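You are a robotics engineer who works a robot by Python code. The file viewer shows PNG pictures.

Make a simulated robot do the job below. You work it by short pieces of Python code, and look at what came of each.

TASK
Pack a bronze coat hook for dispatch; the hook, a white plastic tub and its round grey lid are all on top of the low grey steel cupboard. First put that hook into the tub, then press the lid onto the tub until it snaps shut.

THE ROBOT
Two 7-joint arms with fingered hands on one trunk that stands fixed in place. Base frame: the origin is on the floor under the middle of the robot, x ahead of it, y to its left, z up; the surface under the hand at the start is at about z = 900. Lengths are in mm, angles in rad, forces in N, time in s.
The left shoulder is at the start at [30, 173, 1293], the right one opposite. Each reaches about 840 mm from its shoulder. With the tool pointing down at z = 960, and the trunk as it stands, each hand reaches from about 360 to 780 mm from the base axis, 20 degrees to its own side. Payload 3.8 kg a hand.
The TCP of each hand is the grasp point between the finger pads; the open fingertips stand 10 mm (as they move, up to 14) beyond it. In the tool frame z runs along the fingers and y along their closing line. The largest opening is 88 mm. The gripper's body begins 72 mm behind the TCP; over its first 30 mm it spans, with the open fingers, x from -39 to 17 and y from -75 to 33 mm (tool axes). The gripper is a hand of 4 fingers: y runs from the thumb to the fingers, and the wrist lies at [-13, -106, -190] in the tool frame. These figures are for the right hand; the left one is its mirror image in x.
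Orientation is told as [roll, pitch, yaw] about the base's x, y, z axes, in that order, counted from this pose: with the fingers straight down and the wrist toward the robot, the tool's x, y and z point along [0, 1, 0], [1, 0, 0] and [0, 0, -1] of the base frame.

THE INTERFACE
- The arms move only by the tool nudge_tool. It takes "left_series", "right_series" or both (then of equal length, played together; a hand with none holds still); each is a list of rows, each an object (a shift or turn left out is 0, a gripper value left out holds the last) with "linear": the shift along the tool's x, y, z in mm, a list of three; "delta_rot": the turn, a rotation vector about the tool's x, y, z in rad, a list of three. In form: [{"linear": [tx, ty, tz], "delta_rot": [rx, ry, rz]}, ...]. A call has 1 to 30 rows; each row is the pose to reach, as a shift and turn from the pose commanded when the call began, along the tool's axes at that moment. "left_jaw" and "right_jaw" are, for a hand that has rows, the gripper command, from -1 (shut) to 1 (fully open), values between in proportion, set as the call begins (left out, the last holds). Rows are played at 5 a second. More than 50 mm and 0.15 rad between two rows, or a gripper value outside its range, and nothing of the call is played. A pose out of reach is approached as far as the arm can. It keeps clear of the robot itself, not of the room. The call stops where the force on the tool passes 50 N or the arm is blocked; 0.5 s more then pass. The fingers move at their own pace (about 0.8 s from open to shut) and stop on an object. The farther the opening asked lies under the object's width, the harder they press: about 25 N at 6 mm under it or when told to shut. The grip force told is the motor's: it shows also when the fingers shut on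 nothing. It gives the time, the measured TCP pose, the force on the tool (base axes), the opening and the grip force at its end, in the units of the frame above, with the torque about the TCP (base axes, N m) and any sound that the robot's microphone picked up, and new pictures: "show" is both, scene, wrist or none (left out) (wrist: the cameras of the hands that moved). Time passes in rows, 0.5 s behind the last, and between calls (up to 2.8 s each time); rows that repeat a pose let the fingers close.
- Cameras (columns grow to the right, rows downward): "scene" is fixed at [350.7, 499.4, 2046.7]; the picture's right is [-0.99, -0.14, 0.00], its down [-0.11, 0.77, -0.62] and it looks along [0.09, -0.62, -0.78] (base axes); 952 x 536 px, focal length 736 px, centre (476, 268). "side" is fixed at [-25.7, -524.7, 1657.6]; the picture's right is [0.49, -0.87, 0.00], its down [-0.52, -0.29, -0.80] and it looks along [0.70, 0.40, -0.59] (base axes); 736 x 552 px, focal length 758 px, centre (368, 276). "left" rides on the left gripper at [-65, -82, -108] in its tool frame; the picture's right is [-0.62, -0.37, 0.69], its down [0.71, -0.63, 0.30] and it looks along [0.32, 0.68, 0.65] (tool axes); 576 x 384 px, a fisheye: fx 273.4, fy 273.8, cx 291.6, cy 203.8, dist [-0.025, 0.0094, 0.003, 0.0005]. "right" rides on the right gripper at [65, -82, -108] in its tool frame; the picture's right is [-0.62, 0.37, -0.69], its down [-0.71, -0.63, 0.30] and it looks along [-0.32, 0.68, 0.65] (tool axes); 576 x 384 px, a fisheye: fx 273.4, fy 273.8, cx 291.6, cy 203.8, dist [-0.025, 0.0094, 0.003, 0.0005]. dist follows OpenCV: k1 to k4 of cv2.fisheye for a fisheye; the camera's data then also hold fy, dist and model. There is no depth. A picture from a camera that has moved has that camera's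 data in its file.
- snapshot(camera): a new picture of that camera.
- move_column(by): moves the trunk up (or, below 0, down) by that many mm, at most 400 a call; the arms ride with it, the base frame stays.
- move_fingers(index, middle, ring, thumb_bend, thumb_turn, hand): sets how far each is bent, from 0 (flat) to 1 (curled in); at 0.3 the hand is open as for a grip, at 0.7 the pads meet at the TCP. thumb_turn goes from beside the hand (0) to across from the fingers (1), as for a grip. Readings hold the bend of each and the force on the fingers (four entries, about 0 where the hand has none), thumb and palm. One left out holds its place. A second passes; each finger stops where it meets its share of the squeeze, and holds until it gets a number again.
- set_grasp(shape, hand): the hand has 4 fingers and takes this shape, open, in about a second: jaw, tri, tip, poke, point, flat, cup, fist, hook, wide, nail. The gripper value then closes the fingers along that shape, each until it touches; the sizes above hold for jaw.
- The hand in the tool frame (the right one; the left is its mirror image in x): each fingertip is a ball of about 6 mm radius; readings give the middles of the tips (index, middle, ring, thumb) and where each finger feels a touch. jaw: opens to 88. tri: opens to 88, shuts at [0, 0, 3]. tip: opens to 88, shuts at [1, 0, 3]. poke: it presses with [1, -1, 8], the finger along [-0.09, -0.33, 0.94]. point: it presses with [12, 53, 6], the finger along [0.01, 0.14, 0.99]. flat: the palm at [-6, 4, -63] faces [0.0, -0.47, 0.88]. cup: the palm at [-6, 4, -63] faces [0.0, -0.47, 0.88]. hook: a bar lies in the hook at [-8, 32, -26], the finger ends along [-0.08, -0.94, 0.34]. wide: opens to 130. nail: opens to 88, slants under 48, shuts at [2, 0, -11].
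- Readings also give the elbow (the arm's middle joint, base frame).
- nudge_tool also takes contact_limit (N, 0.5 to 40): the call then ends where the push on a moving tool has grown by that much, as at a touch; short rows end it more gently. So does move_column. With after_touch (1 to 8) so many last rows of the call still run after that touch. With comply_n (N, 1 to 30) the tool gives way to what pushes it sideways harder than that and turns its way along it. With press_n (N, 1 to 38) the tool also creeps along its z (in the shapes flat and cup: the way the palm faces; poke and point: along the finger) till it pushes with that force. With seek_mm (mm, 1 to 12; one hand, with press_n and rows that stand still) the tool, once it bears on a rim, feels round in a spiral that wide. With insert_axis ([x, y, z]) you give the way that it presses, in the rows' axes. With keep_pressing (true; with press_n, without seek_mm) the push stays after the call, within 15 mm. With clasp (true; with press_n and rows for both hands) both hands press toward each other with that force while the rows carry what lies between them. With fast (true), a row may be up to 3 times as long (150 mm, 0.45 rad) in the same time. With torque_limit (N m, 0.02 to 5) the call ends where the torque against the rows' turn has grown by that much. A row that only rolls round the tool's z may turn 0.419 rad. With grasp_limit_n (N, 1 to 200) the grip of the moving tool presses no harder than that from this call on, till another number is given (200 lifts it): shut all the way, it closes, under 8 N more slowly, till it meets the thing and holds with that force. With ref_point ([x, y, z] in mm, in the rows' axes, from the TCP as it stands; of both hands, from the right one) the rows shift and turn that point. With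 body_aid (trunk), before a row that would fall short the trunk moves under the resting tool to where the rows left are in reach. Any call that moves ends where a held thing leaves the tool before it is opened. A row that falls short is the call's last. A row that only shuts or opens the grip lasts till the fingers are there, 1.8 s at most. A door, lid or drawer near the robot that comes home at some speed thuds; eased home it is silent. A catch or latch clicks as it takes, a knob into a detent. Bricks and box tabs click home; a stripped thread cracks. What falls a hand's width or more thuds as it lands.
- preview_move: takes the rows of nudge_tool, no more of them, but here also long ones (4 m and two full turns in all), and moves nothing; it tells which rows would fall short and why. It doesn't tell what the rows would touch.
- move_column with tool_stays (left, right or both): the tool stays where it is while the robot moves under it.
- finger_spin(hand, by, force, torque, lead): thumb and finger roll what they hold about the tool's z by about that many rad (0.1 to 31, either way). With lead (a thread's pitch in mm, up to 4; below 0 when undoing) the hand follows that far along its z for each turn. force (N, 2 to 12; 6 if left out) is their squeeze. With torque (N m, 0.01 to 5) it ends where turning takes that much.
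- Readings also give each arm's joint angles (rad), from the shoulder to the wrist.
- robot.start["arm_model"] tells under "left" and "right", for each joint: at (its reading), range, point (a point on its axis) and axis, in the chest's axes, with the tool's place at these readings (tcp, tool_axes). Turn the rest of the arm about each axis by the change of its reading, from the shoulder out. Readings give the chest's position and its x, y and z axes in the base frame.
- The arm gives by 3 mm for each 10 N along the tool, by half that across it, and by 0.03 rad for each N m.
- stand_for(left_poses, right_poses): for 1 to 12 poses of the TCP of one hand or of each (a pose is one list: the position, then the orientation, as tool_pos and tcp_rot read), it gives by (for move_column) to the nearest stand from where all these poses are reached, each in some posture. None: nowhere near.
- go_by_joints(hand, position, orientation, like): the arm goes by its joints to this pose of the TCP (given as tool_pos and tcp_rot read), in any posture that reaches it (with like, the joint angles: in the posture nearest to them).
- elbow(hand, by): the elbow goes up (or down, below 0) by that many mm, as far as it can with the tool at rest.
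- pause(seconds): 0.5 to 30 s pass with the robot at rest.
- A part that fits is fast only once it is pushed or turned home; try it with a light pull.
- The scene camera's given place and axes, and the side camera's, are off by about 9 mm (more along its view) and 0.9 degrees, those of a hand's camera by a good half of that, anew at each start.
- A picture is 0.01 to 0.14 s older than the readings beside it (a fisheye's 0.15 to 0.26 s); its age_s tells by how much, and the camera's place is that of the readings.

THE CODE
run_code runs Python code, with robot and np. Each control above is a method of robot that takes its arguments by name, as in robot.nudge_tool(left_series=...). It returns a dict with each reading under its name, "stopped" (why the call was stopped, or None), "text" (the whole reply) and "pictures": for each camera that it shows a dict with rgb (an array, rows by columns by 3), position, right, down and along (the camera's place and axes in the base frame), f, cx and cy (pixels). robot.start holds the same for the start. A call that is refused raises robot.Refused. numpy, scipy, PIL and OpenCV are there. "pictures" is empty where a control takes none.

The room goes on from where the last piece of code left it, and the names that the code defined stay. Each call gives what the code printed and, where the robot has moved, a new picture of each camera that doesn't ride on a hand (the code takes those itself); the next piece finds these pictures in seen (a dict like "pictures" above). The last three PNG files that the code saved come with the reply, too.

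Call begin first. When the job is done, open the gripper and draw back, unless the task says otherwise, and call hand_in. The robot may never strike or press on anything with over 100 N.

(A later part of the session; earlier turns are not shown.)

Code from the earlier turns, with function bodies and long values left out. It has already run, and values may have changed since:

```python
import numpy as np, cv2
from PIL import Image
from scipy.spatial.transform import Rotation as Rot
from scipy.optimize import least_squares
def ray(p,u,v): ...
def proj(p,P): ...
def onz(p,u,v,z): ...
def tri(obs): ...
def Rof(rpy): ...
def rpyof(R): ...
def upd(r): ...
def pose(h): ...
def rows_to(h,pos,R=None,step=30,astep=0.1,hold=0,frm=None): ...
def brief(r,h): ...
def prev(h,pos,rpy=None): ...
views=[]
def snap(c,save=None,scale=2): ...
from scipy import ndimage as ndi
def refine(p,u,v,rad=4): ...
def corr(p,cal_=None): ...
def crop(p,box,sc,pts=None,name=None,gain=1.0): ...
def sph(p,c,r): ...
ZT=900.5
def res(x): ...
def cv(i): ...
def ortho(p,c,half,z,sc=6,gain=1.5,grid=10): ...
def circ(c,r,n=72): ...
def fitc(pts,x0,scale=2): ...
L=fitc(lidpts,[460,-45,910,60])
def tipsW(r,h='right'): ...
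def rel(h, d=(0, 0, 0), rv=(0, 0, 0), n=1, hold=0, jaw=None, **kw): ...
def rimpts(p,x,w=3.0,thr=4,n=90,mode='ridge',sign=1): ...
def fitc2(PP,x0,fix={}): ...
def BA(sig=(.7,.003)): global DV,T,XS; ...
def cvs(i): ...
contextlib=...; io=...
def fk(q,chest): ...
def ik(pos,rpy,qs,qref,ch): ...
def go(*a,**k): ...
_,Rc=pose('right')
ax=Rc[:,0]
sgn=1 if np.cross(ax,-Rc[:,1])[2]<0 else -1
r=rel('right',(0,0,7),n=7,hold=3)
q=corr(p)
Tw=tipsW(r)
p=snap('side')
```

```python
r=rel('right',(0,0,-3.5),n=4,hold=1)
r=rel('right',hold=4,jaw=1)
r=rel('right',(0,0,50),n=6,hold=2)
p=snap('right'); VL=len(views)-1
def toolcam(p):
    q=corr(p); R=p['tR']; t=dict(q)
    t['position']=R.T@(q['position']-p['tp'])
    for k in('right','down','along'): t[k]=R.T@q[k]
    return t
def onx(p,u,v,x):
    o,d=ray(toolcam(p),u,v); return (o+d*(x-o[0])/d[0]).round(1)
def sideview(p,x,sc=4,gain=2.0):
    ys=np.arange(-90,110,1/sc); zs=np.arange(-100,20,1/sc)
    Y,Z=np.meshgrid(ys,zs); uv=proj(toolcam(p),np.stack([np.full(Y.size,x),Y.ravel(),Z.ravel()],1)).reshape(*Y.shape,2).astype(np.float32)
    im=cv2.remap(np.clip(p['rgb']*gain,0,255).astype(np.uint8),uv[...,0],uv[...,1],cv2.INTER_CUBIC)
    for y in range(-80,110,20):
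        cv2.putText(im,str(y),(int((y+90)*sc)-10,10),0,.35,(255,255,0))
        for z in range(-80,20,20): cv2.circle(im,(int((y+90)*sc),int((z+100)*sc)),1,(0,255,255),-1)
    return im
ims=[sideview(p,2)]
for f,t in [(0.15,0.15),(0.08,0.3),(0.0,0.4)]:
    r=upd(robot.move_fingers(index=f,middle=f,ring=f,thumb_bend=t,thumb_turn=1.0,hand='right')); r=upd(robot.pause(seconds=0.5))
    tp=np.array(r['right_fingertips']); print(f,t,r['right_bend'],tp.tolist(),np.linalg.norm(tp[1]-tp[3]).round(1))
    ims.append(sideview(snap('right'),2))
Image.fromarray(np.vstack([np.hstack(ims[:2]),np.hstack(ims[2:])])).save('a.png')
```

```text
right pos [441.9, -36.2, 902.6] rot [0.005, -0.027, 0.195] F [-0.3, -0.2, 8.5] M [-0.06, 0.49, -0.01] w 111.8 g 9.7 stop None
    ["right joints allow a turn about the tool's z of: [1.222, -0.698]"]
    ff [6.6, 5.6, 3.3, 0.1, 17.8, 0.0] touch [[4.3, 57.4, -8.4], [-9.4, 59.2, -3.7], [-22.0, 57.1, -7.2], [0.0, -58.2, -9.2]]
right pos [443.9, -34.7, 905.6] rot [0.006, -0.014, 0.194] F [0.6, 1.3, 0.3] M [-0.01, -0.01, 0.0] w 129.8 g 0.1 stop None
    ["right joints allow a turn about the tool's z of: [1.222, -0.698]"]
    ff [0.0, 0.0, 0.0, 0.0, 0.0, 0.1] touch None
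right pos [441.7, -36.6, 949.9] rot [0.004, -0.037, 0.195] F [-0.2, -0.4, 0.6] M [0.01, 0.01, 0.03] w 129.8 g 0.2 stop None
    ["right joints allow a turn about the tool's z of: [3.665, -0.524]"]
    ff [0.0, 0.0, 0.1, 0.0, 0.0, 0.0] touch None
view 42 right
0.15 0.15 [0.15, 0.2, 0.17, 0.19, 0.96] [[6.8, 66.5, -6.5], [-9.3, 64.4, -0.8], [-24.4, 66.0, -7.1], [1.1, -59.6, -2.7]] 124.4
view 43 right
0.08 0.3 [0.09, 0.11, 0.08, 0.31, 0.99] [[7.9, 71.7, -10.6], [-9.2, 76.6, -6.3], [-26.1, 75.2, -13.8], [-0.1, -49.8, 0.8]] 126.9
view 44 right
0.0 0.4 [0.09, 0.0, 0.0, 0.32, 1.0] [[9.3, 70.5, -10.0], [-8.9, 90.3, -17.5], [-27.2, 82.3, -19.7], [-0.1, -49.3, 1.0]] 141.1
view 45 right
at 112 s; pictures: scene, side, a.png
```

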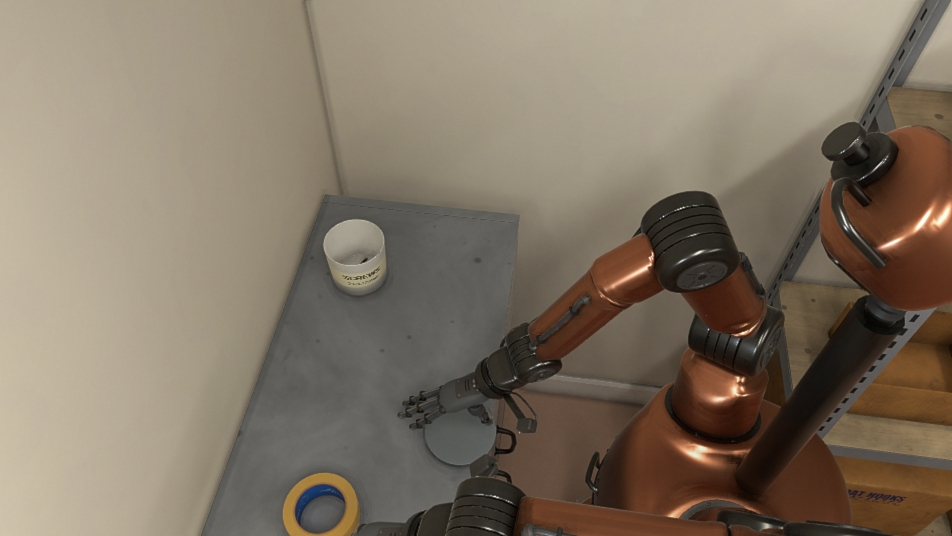

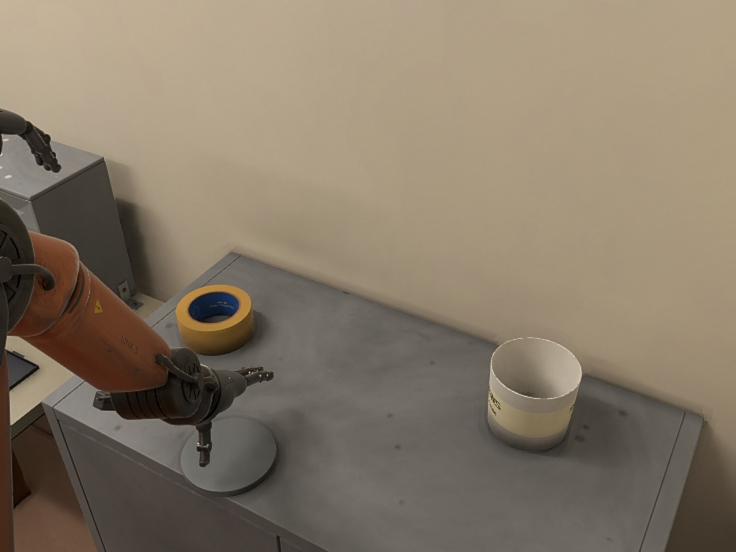

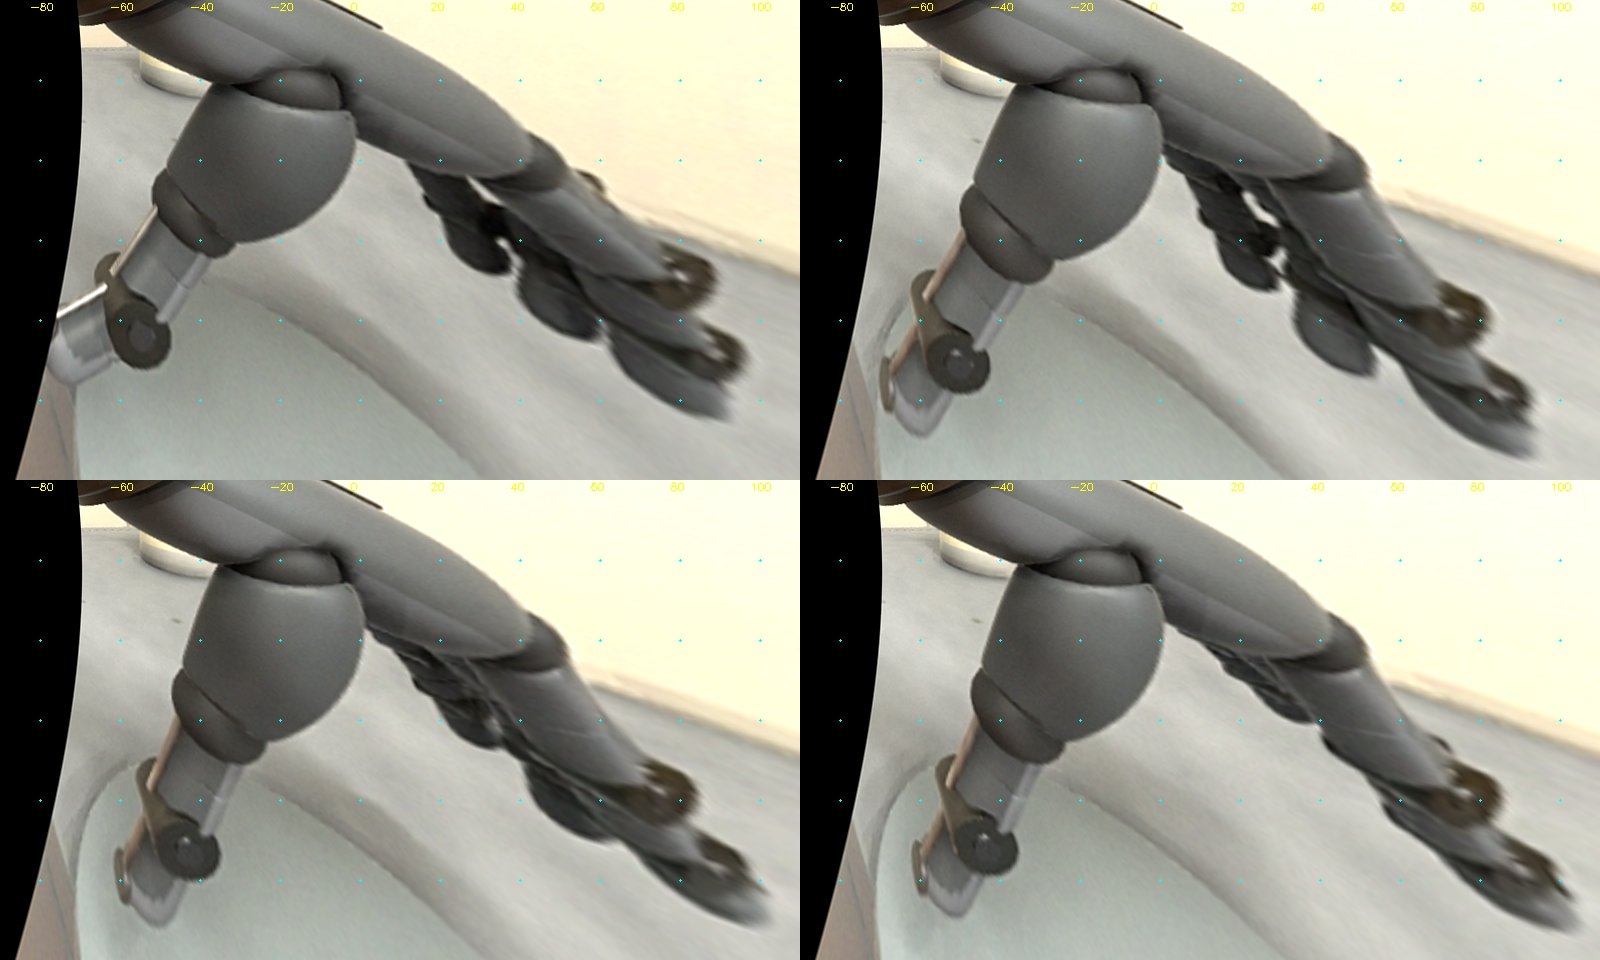

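```python
def fitlid(p,x0,w=4,fixr=True,pts=False):
    q=corr(p); x=np.array(x0,float)
    for it in range(3):
        g=ndi.gaussian_filter(p['rgb'].astype(float).mean(2),0.7)
        uv=rimpts(q,x,w=w if it==0 else 2,thr=3,mode='edge',sign=1,n=120)
        with contextlib.redirect_stdout(io.StringIO()): x=fitc2([(q,uv)],x,{2:x0[2],3:x0[3]} if fixr else {2:x0[2]})
    print('lid',x.round(1),len(uv)); return (x,uv) if pts else x
L2,uv=fitlid(views[45],[434,-41,L[2],L[3]],w=8,pts=True)
q=corr(views[45]); crop(views[45],(130,100,430,384),3,[(uv,(255,0,0)),(proj(q,circ(L2[:3],L2[3])),(0,0,255))],'b.png',1.6)
r=upd(robot.set_grasp(shape='wide',hand='right')); r=rel('right',hold=4,jaw=1); print(r['right_fingertips'])
ims=[]
for t in [0.05,0.1,0.15,0.2]:
    r=upd(robot.move_fingers(thumb_bend=t,hand='right')); r=upd(robot.pause(seconds=0.5))
    tp=np.array(r['right_fingertips']); print(t,r['right_bend'],tp.tolist(),np.linalg.norm(tp[1]-tp[3]).round(1))
    ims.append(sideview(snap('right'),2))
Image.fromarray(np.vstack([np.hstack(ims[:2]),np.hstack(ims[2:])])).save('a.png')
```

```text
lid [435.2 -41.6 911.9  59.1] 98
right pos [441.6, -36.6, 949.7] rot [0.004, -0.037, 0.195] F [0.4, -0.2, -0.6] M [0.04, -0.01, 0.02] w 129.7 g 0.0 stop None
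    ["right joints allow a turn about the tool's z of: [3.665, -0.524]"]
    ff [0.1, 0.0, 0.0, 0.1, 0.1, 0.1] touch None
[[5.1, 71.1, -13.1], [-8.9, 71.4, -10.7], [-23.3, 72.4, -14.1], [0.0, -71.1, -13.5]]
0.05 [0.12, 0.15, 0.11, 0.13, 1.0] [[5.1, 71.1, -13.1], [-8.9, 71.4, -10.7], [-23.3, 72.4, -14.1], [-13.2, -59.3, -5.4]] 130.9
view 46 right
0.1 [0.12, 0.15, 0.11, 0.12, 1.0] [[5.1, 71.1, -13.1], [-8.9, 71.4, -10.7], [-23.3, 72.4, -14.1], [-12.8, -59.6, -5.6]] 131.2
view 47 right
0.15 [0.12, 0.15, 0.11, 0.23, 1.0] [[5.1, 71.1, -13.1], [-8.9, 71.4, -10.7], [-23.3, 72.4, -14.1], [-13.5, -58.3, -4.2]] 129.9
view 48 right
0.2 [0.12, 0.15, 0.11, 0.27, 1.0] [[5.1, 71.1, -13.1], [-8.9, 71.4, -10.7], [-23.3, 72.4, -14.1], [-11.7, -54.8, -2.3]] 126.5
view 49 right
at 120 s; pictures: scene, side, b.png, a.png
```

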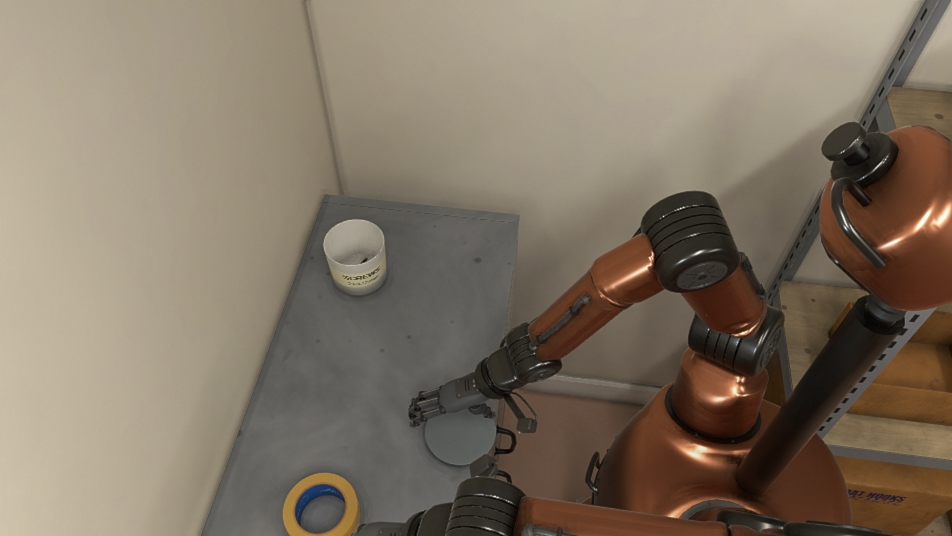

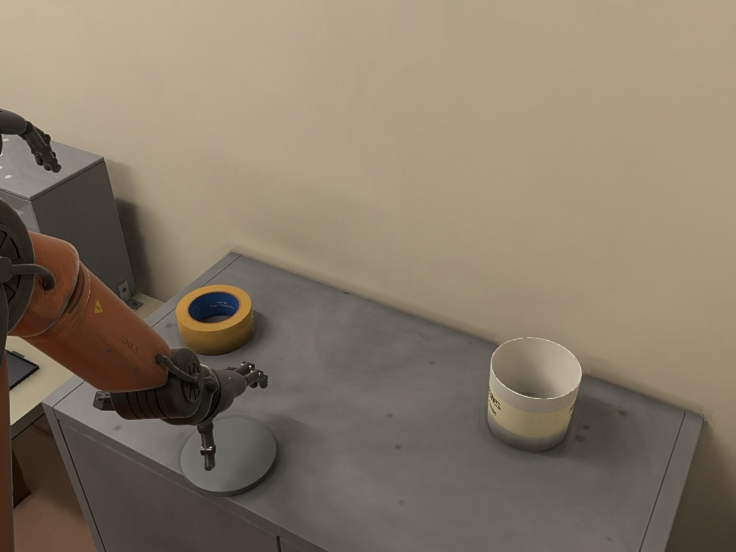

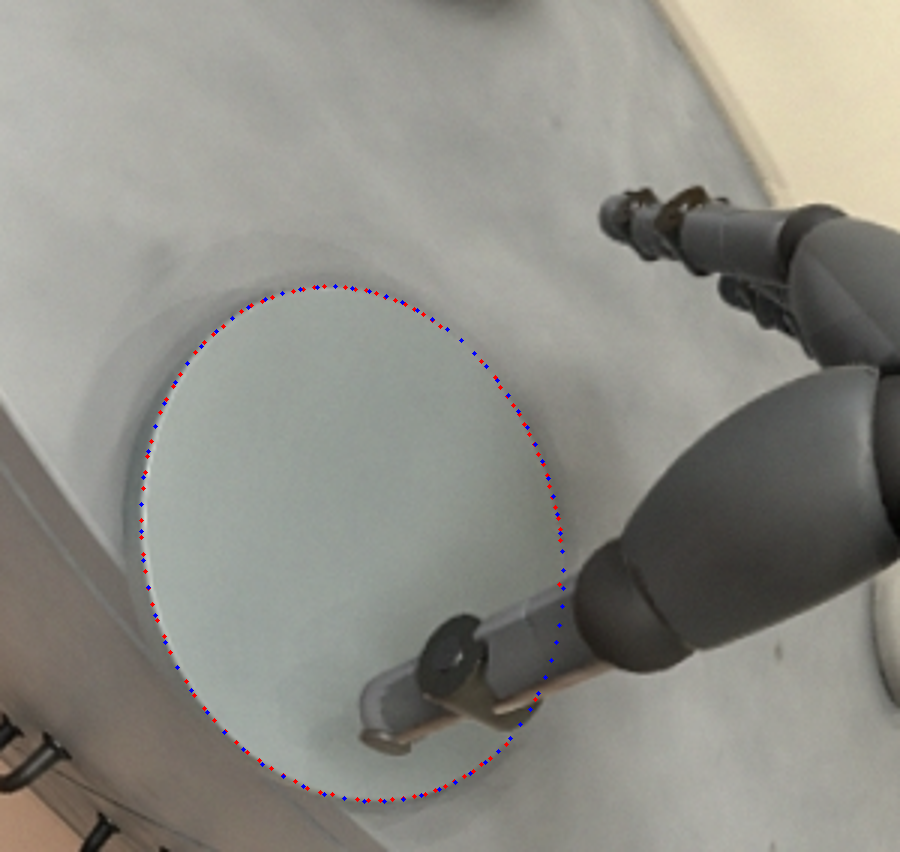

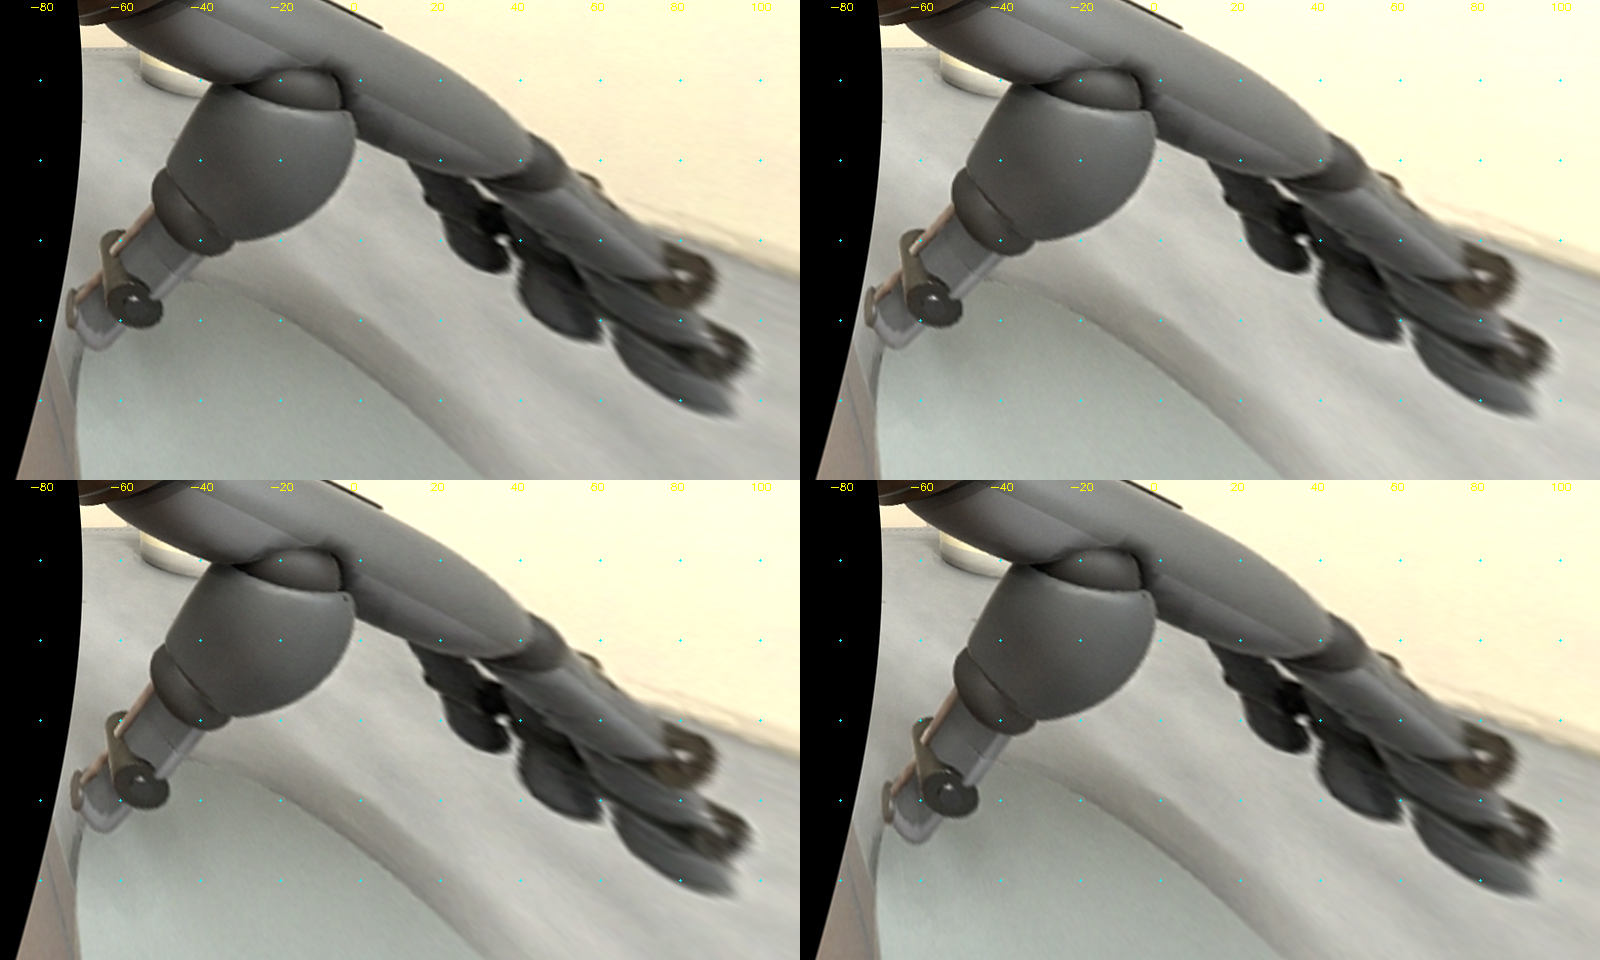

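```python
def Rtilt(yaw,tilt):
    # tilt>0: thumb side up (about the tool's x)
    R=Rof([0,0,yaw]); return Rot.from_rotvec(R[:,0]*tilt).as_matrix()@R
R=Rtilt(0.2,0.05); print('thumb dz',(R@[0,-60,0])[2])
r=upd(robot.set_grasp(shape='wide',hand='right'))
cl=np.array([L2[0],L2[1],0]); tcp=cl-R@np.array([-2,4.5,-14]); tcp[2]=915
r=go('right',tcp,rpyof(R),step=10,astep=0.03,hold=3,jaw=1)
p=snap('right'); Ln=fitlid(p,L2); Rm=pose('right')[1]
ct=Rm.T@(Ln[:3]-pose('right')[0]); print('lid in tool',ct.round(1))
d=(Ln[:3]-R@np.array([-2,4.5,-12])); d=d-pose('right')[0]; d[2]=900.5-pose('right')[0][2]; print(d)
r=rel('right',d,n=8,hold=2,contact_limit=2.5); print(tipsW(r).round(1))
r=upd(robot.move_fingers(thumb_bend=0.35,thumb_turn=1.0,hand='right')); r=upd(robot.pause(seconds=0.5)); brief(r,'right')
print(r['right_bend'],r['right_fingertips'],r['right_finger forces'],r.get('right_touch')); print(tipsW(r).round(1))
p=snap('right'); crop(p,(130,100,430,384),4,None,'a.png',1.6);
```

```text
thumb dz 2.9987501562407006
right pos [427.9, -40.9, 913.3] rot [0.001, 0.047, 0.196] F [-0.8, -0.4, 0.4] M [0.02, 0.01, -0.02] w 129.9 g 0.0 stop None
    ["right joints allow a turn about the tool's z of: [3.665, -0.524]"]
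view 50 right
lid [434.6 -42.1 911.9  59.1] 60
lid in tool [-2.5  6.4  1.1]
[  1.3591256   -0.27573018 -12.8       ]
right pos [431.0, -41.1, 902.1] rot [0.001, 0.047, 0.196] F [0.4, 0.4, -0.2] M [0.03, -0.02, -0.01] w 129.9 g 0.1 stop None
    ["right joints allow a turn about the tool's z of: [3.665, -0.524]"]
    ff [0.1, 0.0, 0.0, 0.0, 0.1, 0.0] touch None
[[500.3 -22.2 911.9]
 [503.2 -35.9 909.4]
 [507.1 -49.8 912.8]
 [362.5 -55.1 918.7]]
right pos [430.8, -38.5, 905.3] rot [0.003, 0.041, 0.196] F [-0.6, 0.9, 7.1] M [0.03, -0.09, -0.02] w 105.5 g 4.1 stop None
[0.11, 0.12, 0.11, 0.32, 1.0] [[5.7, 71.4, -14.3], [-9.1, 74.5, -13.1], [-23.4, 71.9, -15.0], [-0.9, -47.3, 2.7]] [0.8, 3.3, 0.1, 0.0, 4.7, 0.0] [[6.1, 72.1, -8.8], [-8.4, 75.9, -9.6], None, [-0.9, -41.1, 0.0]]
[[500.2 -18.9 916.7]
 [506.1 -32.9 915.3]
 [506.4 -47.4 917.3]
 [384.5 -48.6 904.5]]
view 51 right
at 126 s; pictures: scene, side, a.png
```

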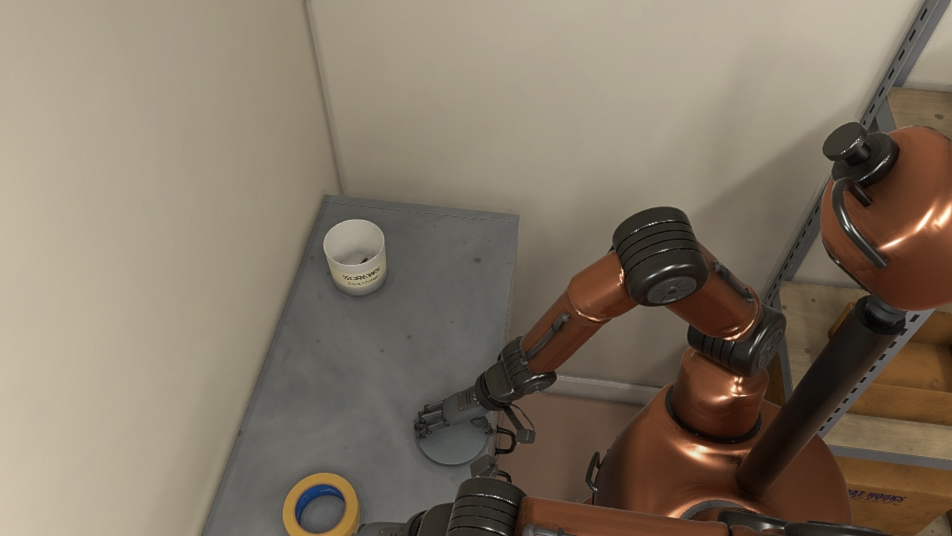

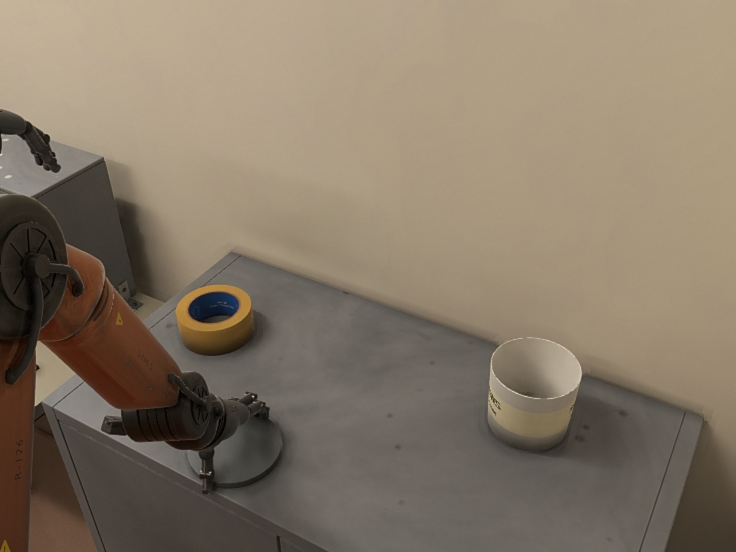

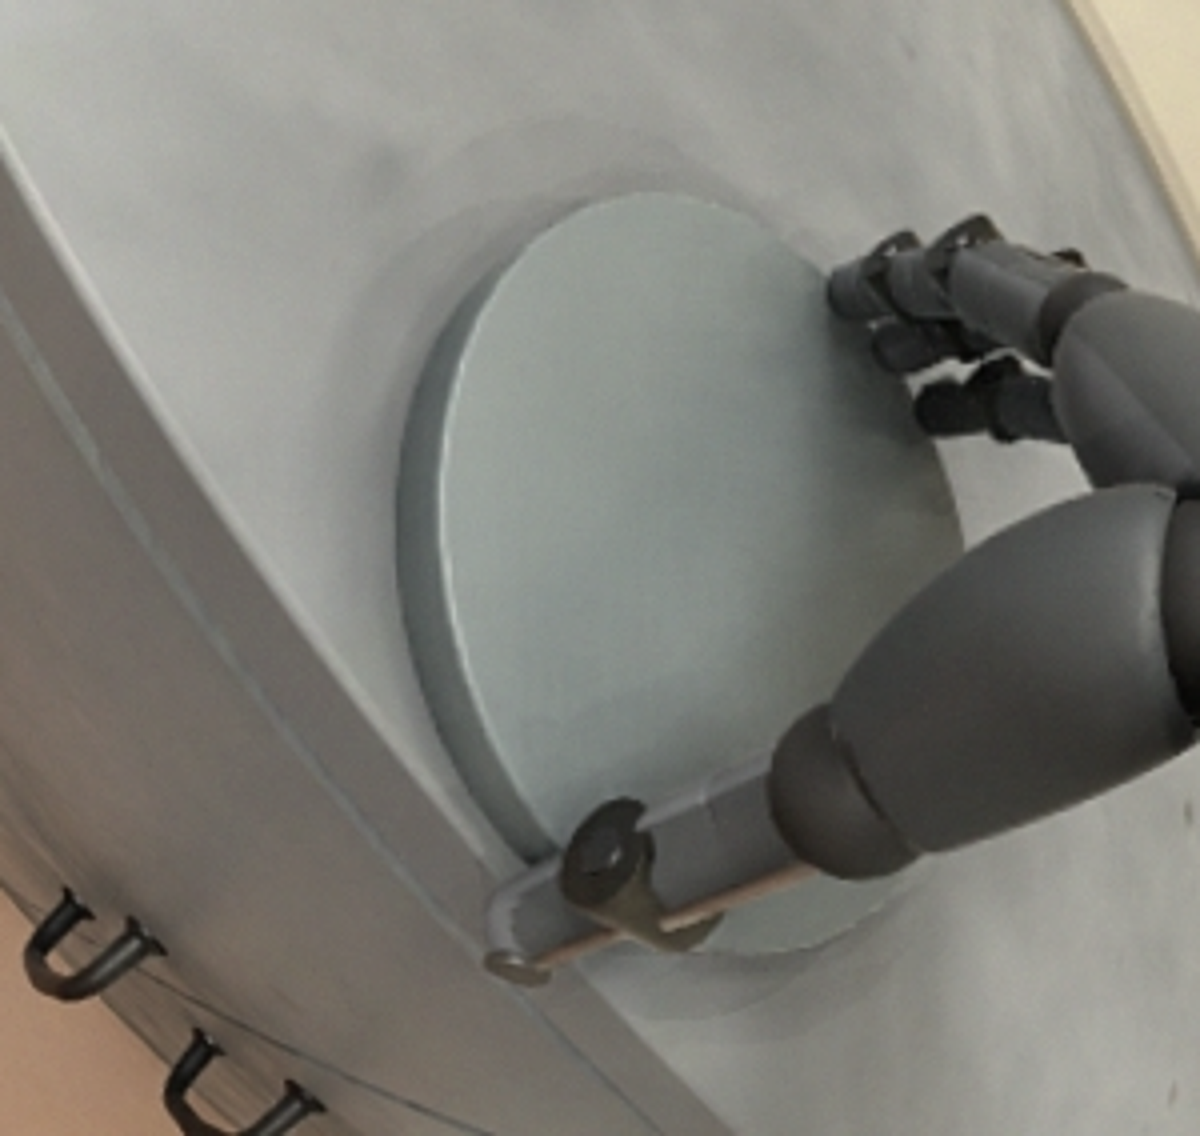

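```python
r=rel('right',(0,0,5),n=3,hold=1)
r=rel('right',(0,0,25),n=5,hold=1)
r=upd(robot.set_grasp(shape='wide',hand='right'))
r=rel('right',(0,0,0),hold=3,jaw=1)
p=snap('right'); L2,uv=fitlid(p,[449,-40,L[2],L[3]],w=8,pts=True)
q=corr(p); crop(p,(130,100,430,384),3,[(uv,(255,0,0)),(proj(q,circ(L2[:3],L2[3])),(0,0,255))],'b.png',1.6)
fitlid(p,L2,fixr=False)
print('front edge',[onz(corr(views[51]),130+u/4,100+v/4,ZT).round(1) for u,v in [(10,140),(230,530),(480,860),(800,1130)]])
```

```text
right pos [431.5, -39.6, 907.5] rot [-0.001, 0.048, 0.195] F [-0.5, 0.5, 3.2] M [-0.02, -0.05, -0.02] w 91.0 g 2.4 stop None
    ["right joints allow a turn about the tool's z of: [3.665, -0.524]"]
    ff [0.1, 1.5, 0.0, 0.1, 2.6, 0.0] touch [None, [-7.6, 77.2, -6.8], None, [-3.3, -29.6, 5.0]]
right pos [431.8, -41.2, 932.1] rot [0.002, 0.051, 0.194] F [-0.7, 0.6, 0.8] M [0.02, 0.0, -0.01] w 77.0 g 0.1 stop None
    ["right joints allow a turn about the tool's z of: [3.665, -0.524]"]
    ff [0.0, 0.0, 0.1, 0.0, 0.0, 0.0] touch None
right pos [431.9, -41.2, 932.0] rot [0.002, 0.051, 0.194] F [0.1, -0.2, 0.0] M [-0.01, -0.02, 0.01] w 130.0 g 0.0 stop None
    ["right joints allow a turn about the tool's z of: [3.665, -0.524]"]
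    ff [0.1, 0.1, 0.0, 0.0, 0.0, 0.0] touch None
view 52 right
lid [455.6 -38.  911.9  59.1] 21
lid [455.6 -38.  911.9  59. ] 22
front edge [array([388.9,  62.5, 900.5]), array([386.7,   9.6, 900.5]), array([386.4, -40.7, 900.5]), array([ 395.1, -117.5,  900.5])]
at 131 s; pictures: scene, side, b.png
```

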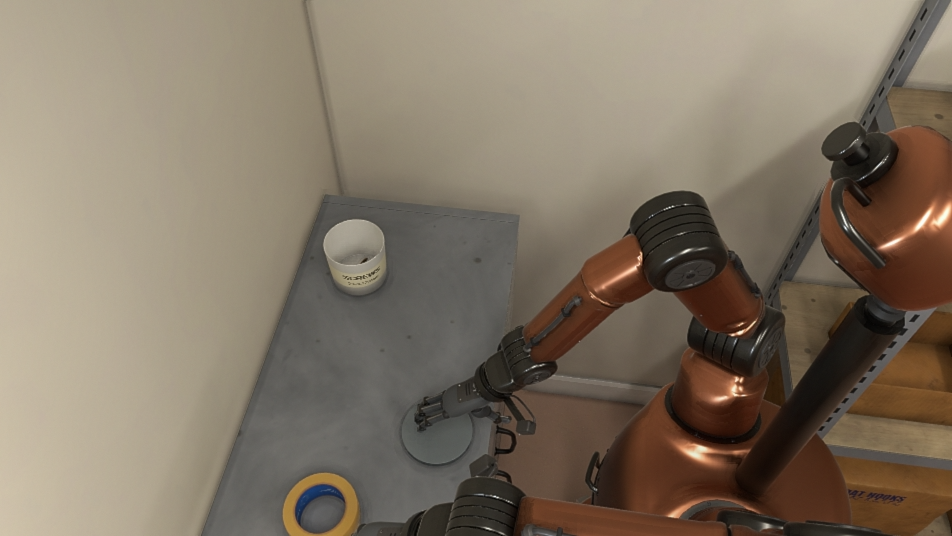

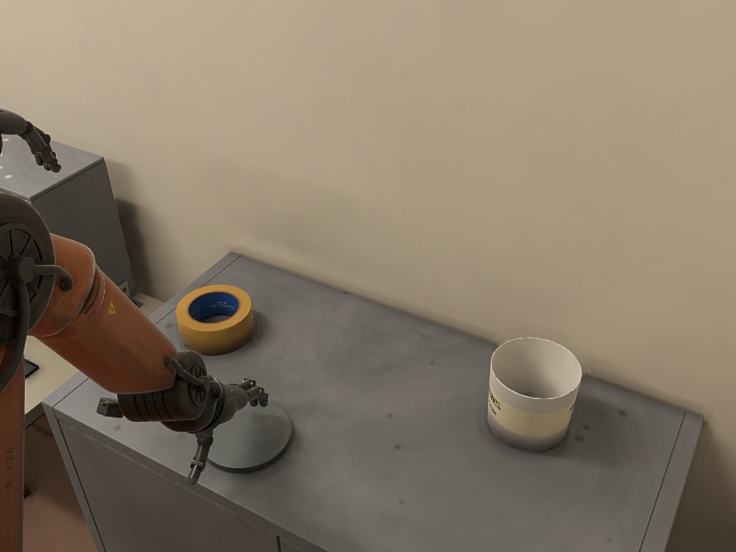

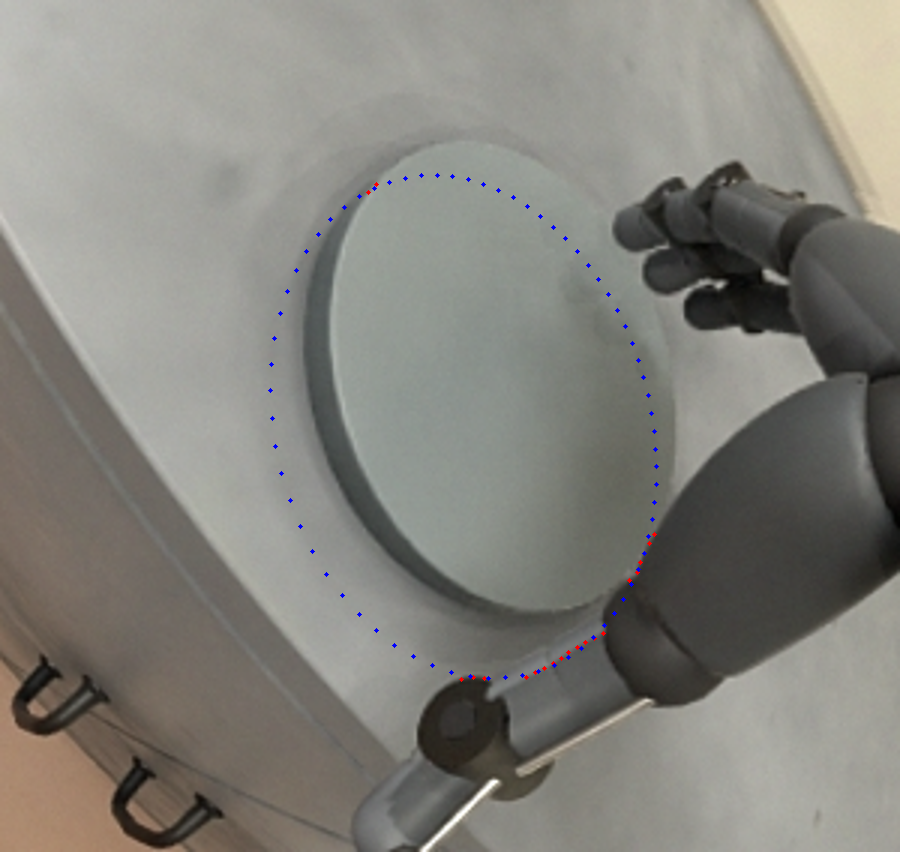

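```python
pts=[(470,142),(330,330),(560,610),(675,430),(380,500),(400,170)]
Q=np.array([onz(corr(views[52]),130+u/3,100+v/3,L[2]) for u,v in pts])
s_=least_squares(lambda c:np.linalg.norm(Q[:,:2]-c,axis=1)-L[3],[476,-35]); print(s_.x,s_.fun.round(1))
L2=fitlid(views[52],[*s_.x,L[2],L[3]],w=3)
R=Rtilt(0.2,0.085)
tcp=L2[:3]-R@np.array([-2,3,-12]); tcp[2]=920
r=go('right',tcp,rpyof(R),step=10,astep=0.03,hold=3,jaw=1)
p=snap('right'); Ln=fitlid(p,L2,w=3)
d=(Ln[:3]-R@np.array([-2,3,-12]))-pose('right')[0]; d[2]=-12; print(d)
r=rel('right',d,n=4,hold=1,contact_limit=2.5)
r=rel('right',(0,0,-10),n=10,hold=1,contact_limit=2); print(tipsW(r).round(1))
p=snap('right'); crop(p,(130,100,430,384),4,None,'a.png',1.6);
```

```text
[474.49553941 -36.81514791] [ 0.3  0.  -0.2 -1.1 -0.3 -1.3]
lid [474.6 -36.  911.9  59.1] 91
right pos [470.7, -34.8, 919.7] rot [0.001, 0.086, 0.199] F [0.5, 0.5, 0.1] M [0.0, -0.01, 0.01] w 130.0 g 0.1 stop None
    ["right joints allow a turn about the tool's z of: [3.316, -3.665]"]
view 53 right
lid [475.8 -37.8 911.9  59.1] 67
[  0.81069745  -1.83940238 -12.        ]
right pos [470.4, -35.6, 907.6] rot [0.001, 0.086, 0.199] F [-0.6, -0.4, -0.4] M [-0.02, -0.01, -0.02] w 130.0 g 0.1 stop None
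    ["right joints allow a turn about the tool's z of: [3.316, -3.665]"]
    ff [0.0, 0.0, 0.0, 0.1, 0.0, 0.0] touch None
right pos [471.7, -35.5, 900.8] rot [0.001, 0.079, 0.201] F [-0.7, 0.1, 1.4] M [0.01, -0.14, -0.02] w 130.0 g 0.0 stop stopped in row 11 (right hand): the force on the tool changed by as much as was asked; the commanded pose now lies on the row's line, as far along as the tool got
    ["right joints allow a turn about the tool's z of: [3.316, -3.665]", "stopped in row 11 (right hand): the force on the tool changed by as much as was asked; the commanded pose now lies on the row's line, as far along as the tool got"]
    ff [0.1, 1.7, 0.0, 0.0, 0.0, 0.1] touch [None, [-7.7, 74.5, -5.7], None, None]
[[539.9 -16.9 908.7]
 [543.6 -30.2 905.7]
 [546.8 -44.4 909.2]
 [403.4 -49.8 919.7]]
view 54 right
at 137 s; pictures: scene, side, a.png
```

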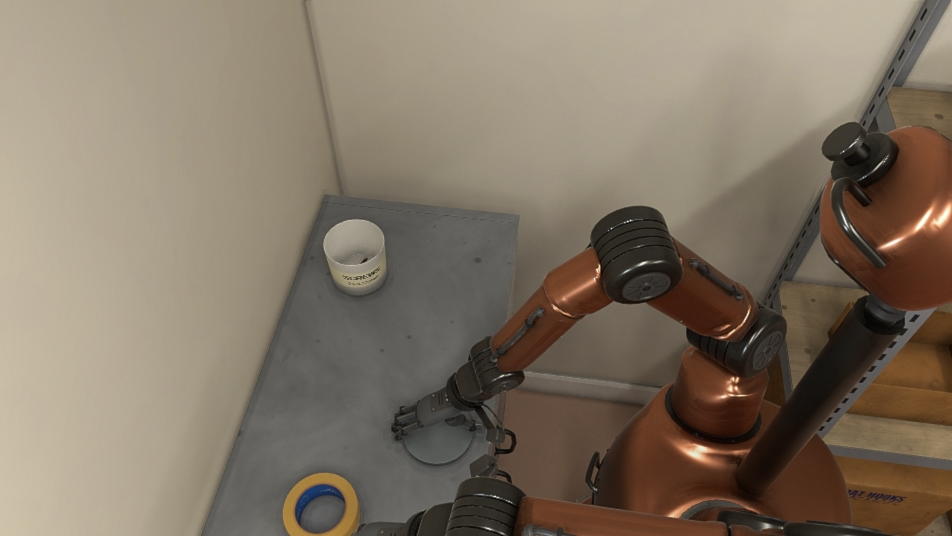

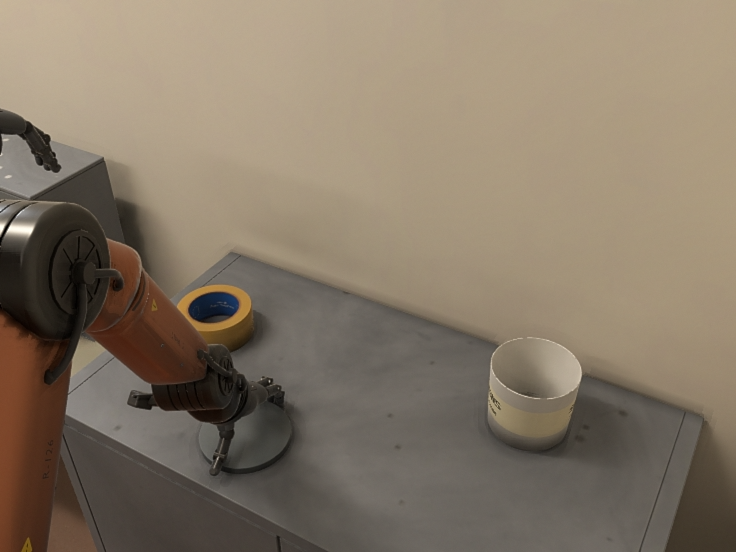

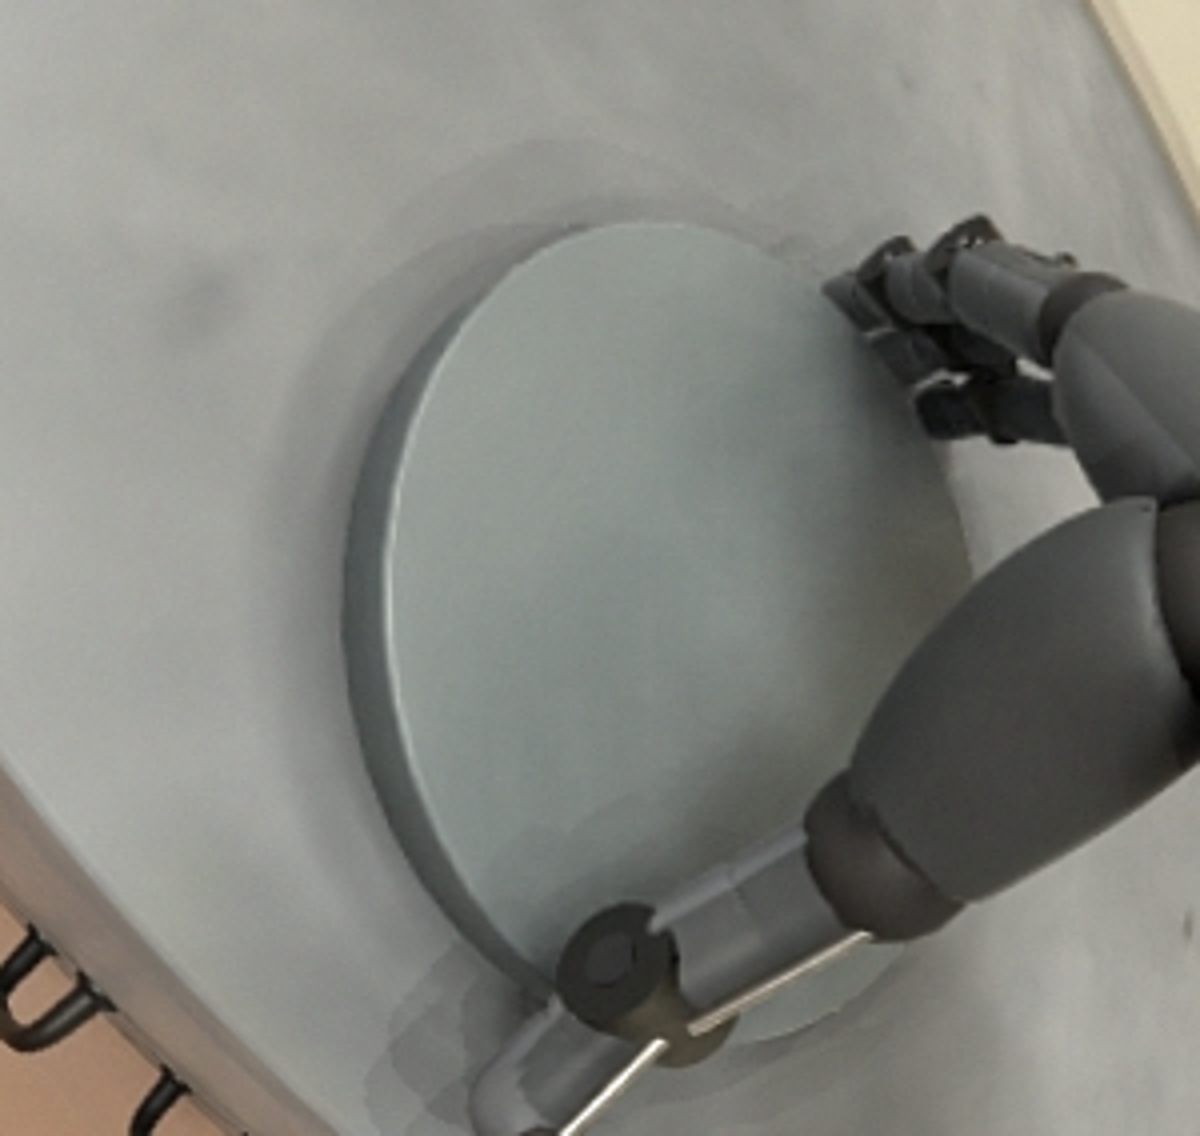

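```python
def fing(**k):
    r=upd(robot.move_fingers(hand='right',**k)); r=upd(robot.pause(seconds=0.5)); brief(r,'right')
    print('  bend',r['right_bend'],'tips',r['right_fingertips'],'\n  ff',r['right_finger forces'],'touch',r.get('right_touch')); print(tipsW(r).round(1).tolist()); return r
r=fing(thumb_bend=0.25,thumb_turn=1.0)
p=snap('right'); crop(p,(130,100,430,384),4,None,'a.png',1.6); Image.fromarray(sideview(p,2)).save('b.png')
```

```text
right pos [470.4, -35.2, 901.3] rot [0.002, 0.085, 0.202] F [-0.3, -0.2, 3.7] M [-0.01, 0.16, 0.02] w 114.5 g 6.0 stop None
  bend [0.1, 0.14, 0.12, 0.19, 0.96] tips [[5.6, 72.9, -13.8], [-8.9, 72.5, -12.5], [-23.7, 70.9, -14.1], [8.3, -55.9, -1.2]] 
  ff [3.2, 1.7, 0.0, 0.0, 6.6, 0.0] touch [[4.5, 69.0, -15.9], [-8.9, 67.8, -12.0], None, [6.8, -49.0, -5.5]]
[[541.6, -14.9, 908.9], [544.0, -29.2, 907.6], [545.5, -44.0, 909.3], [414.3, -38.2, 907.3]]
view 55 right
at 139 s; pictures: scene, side, a.png, b.png
```

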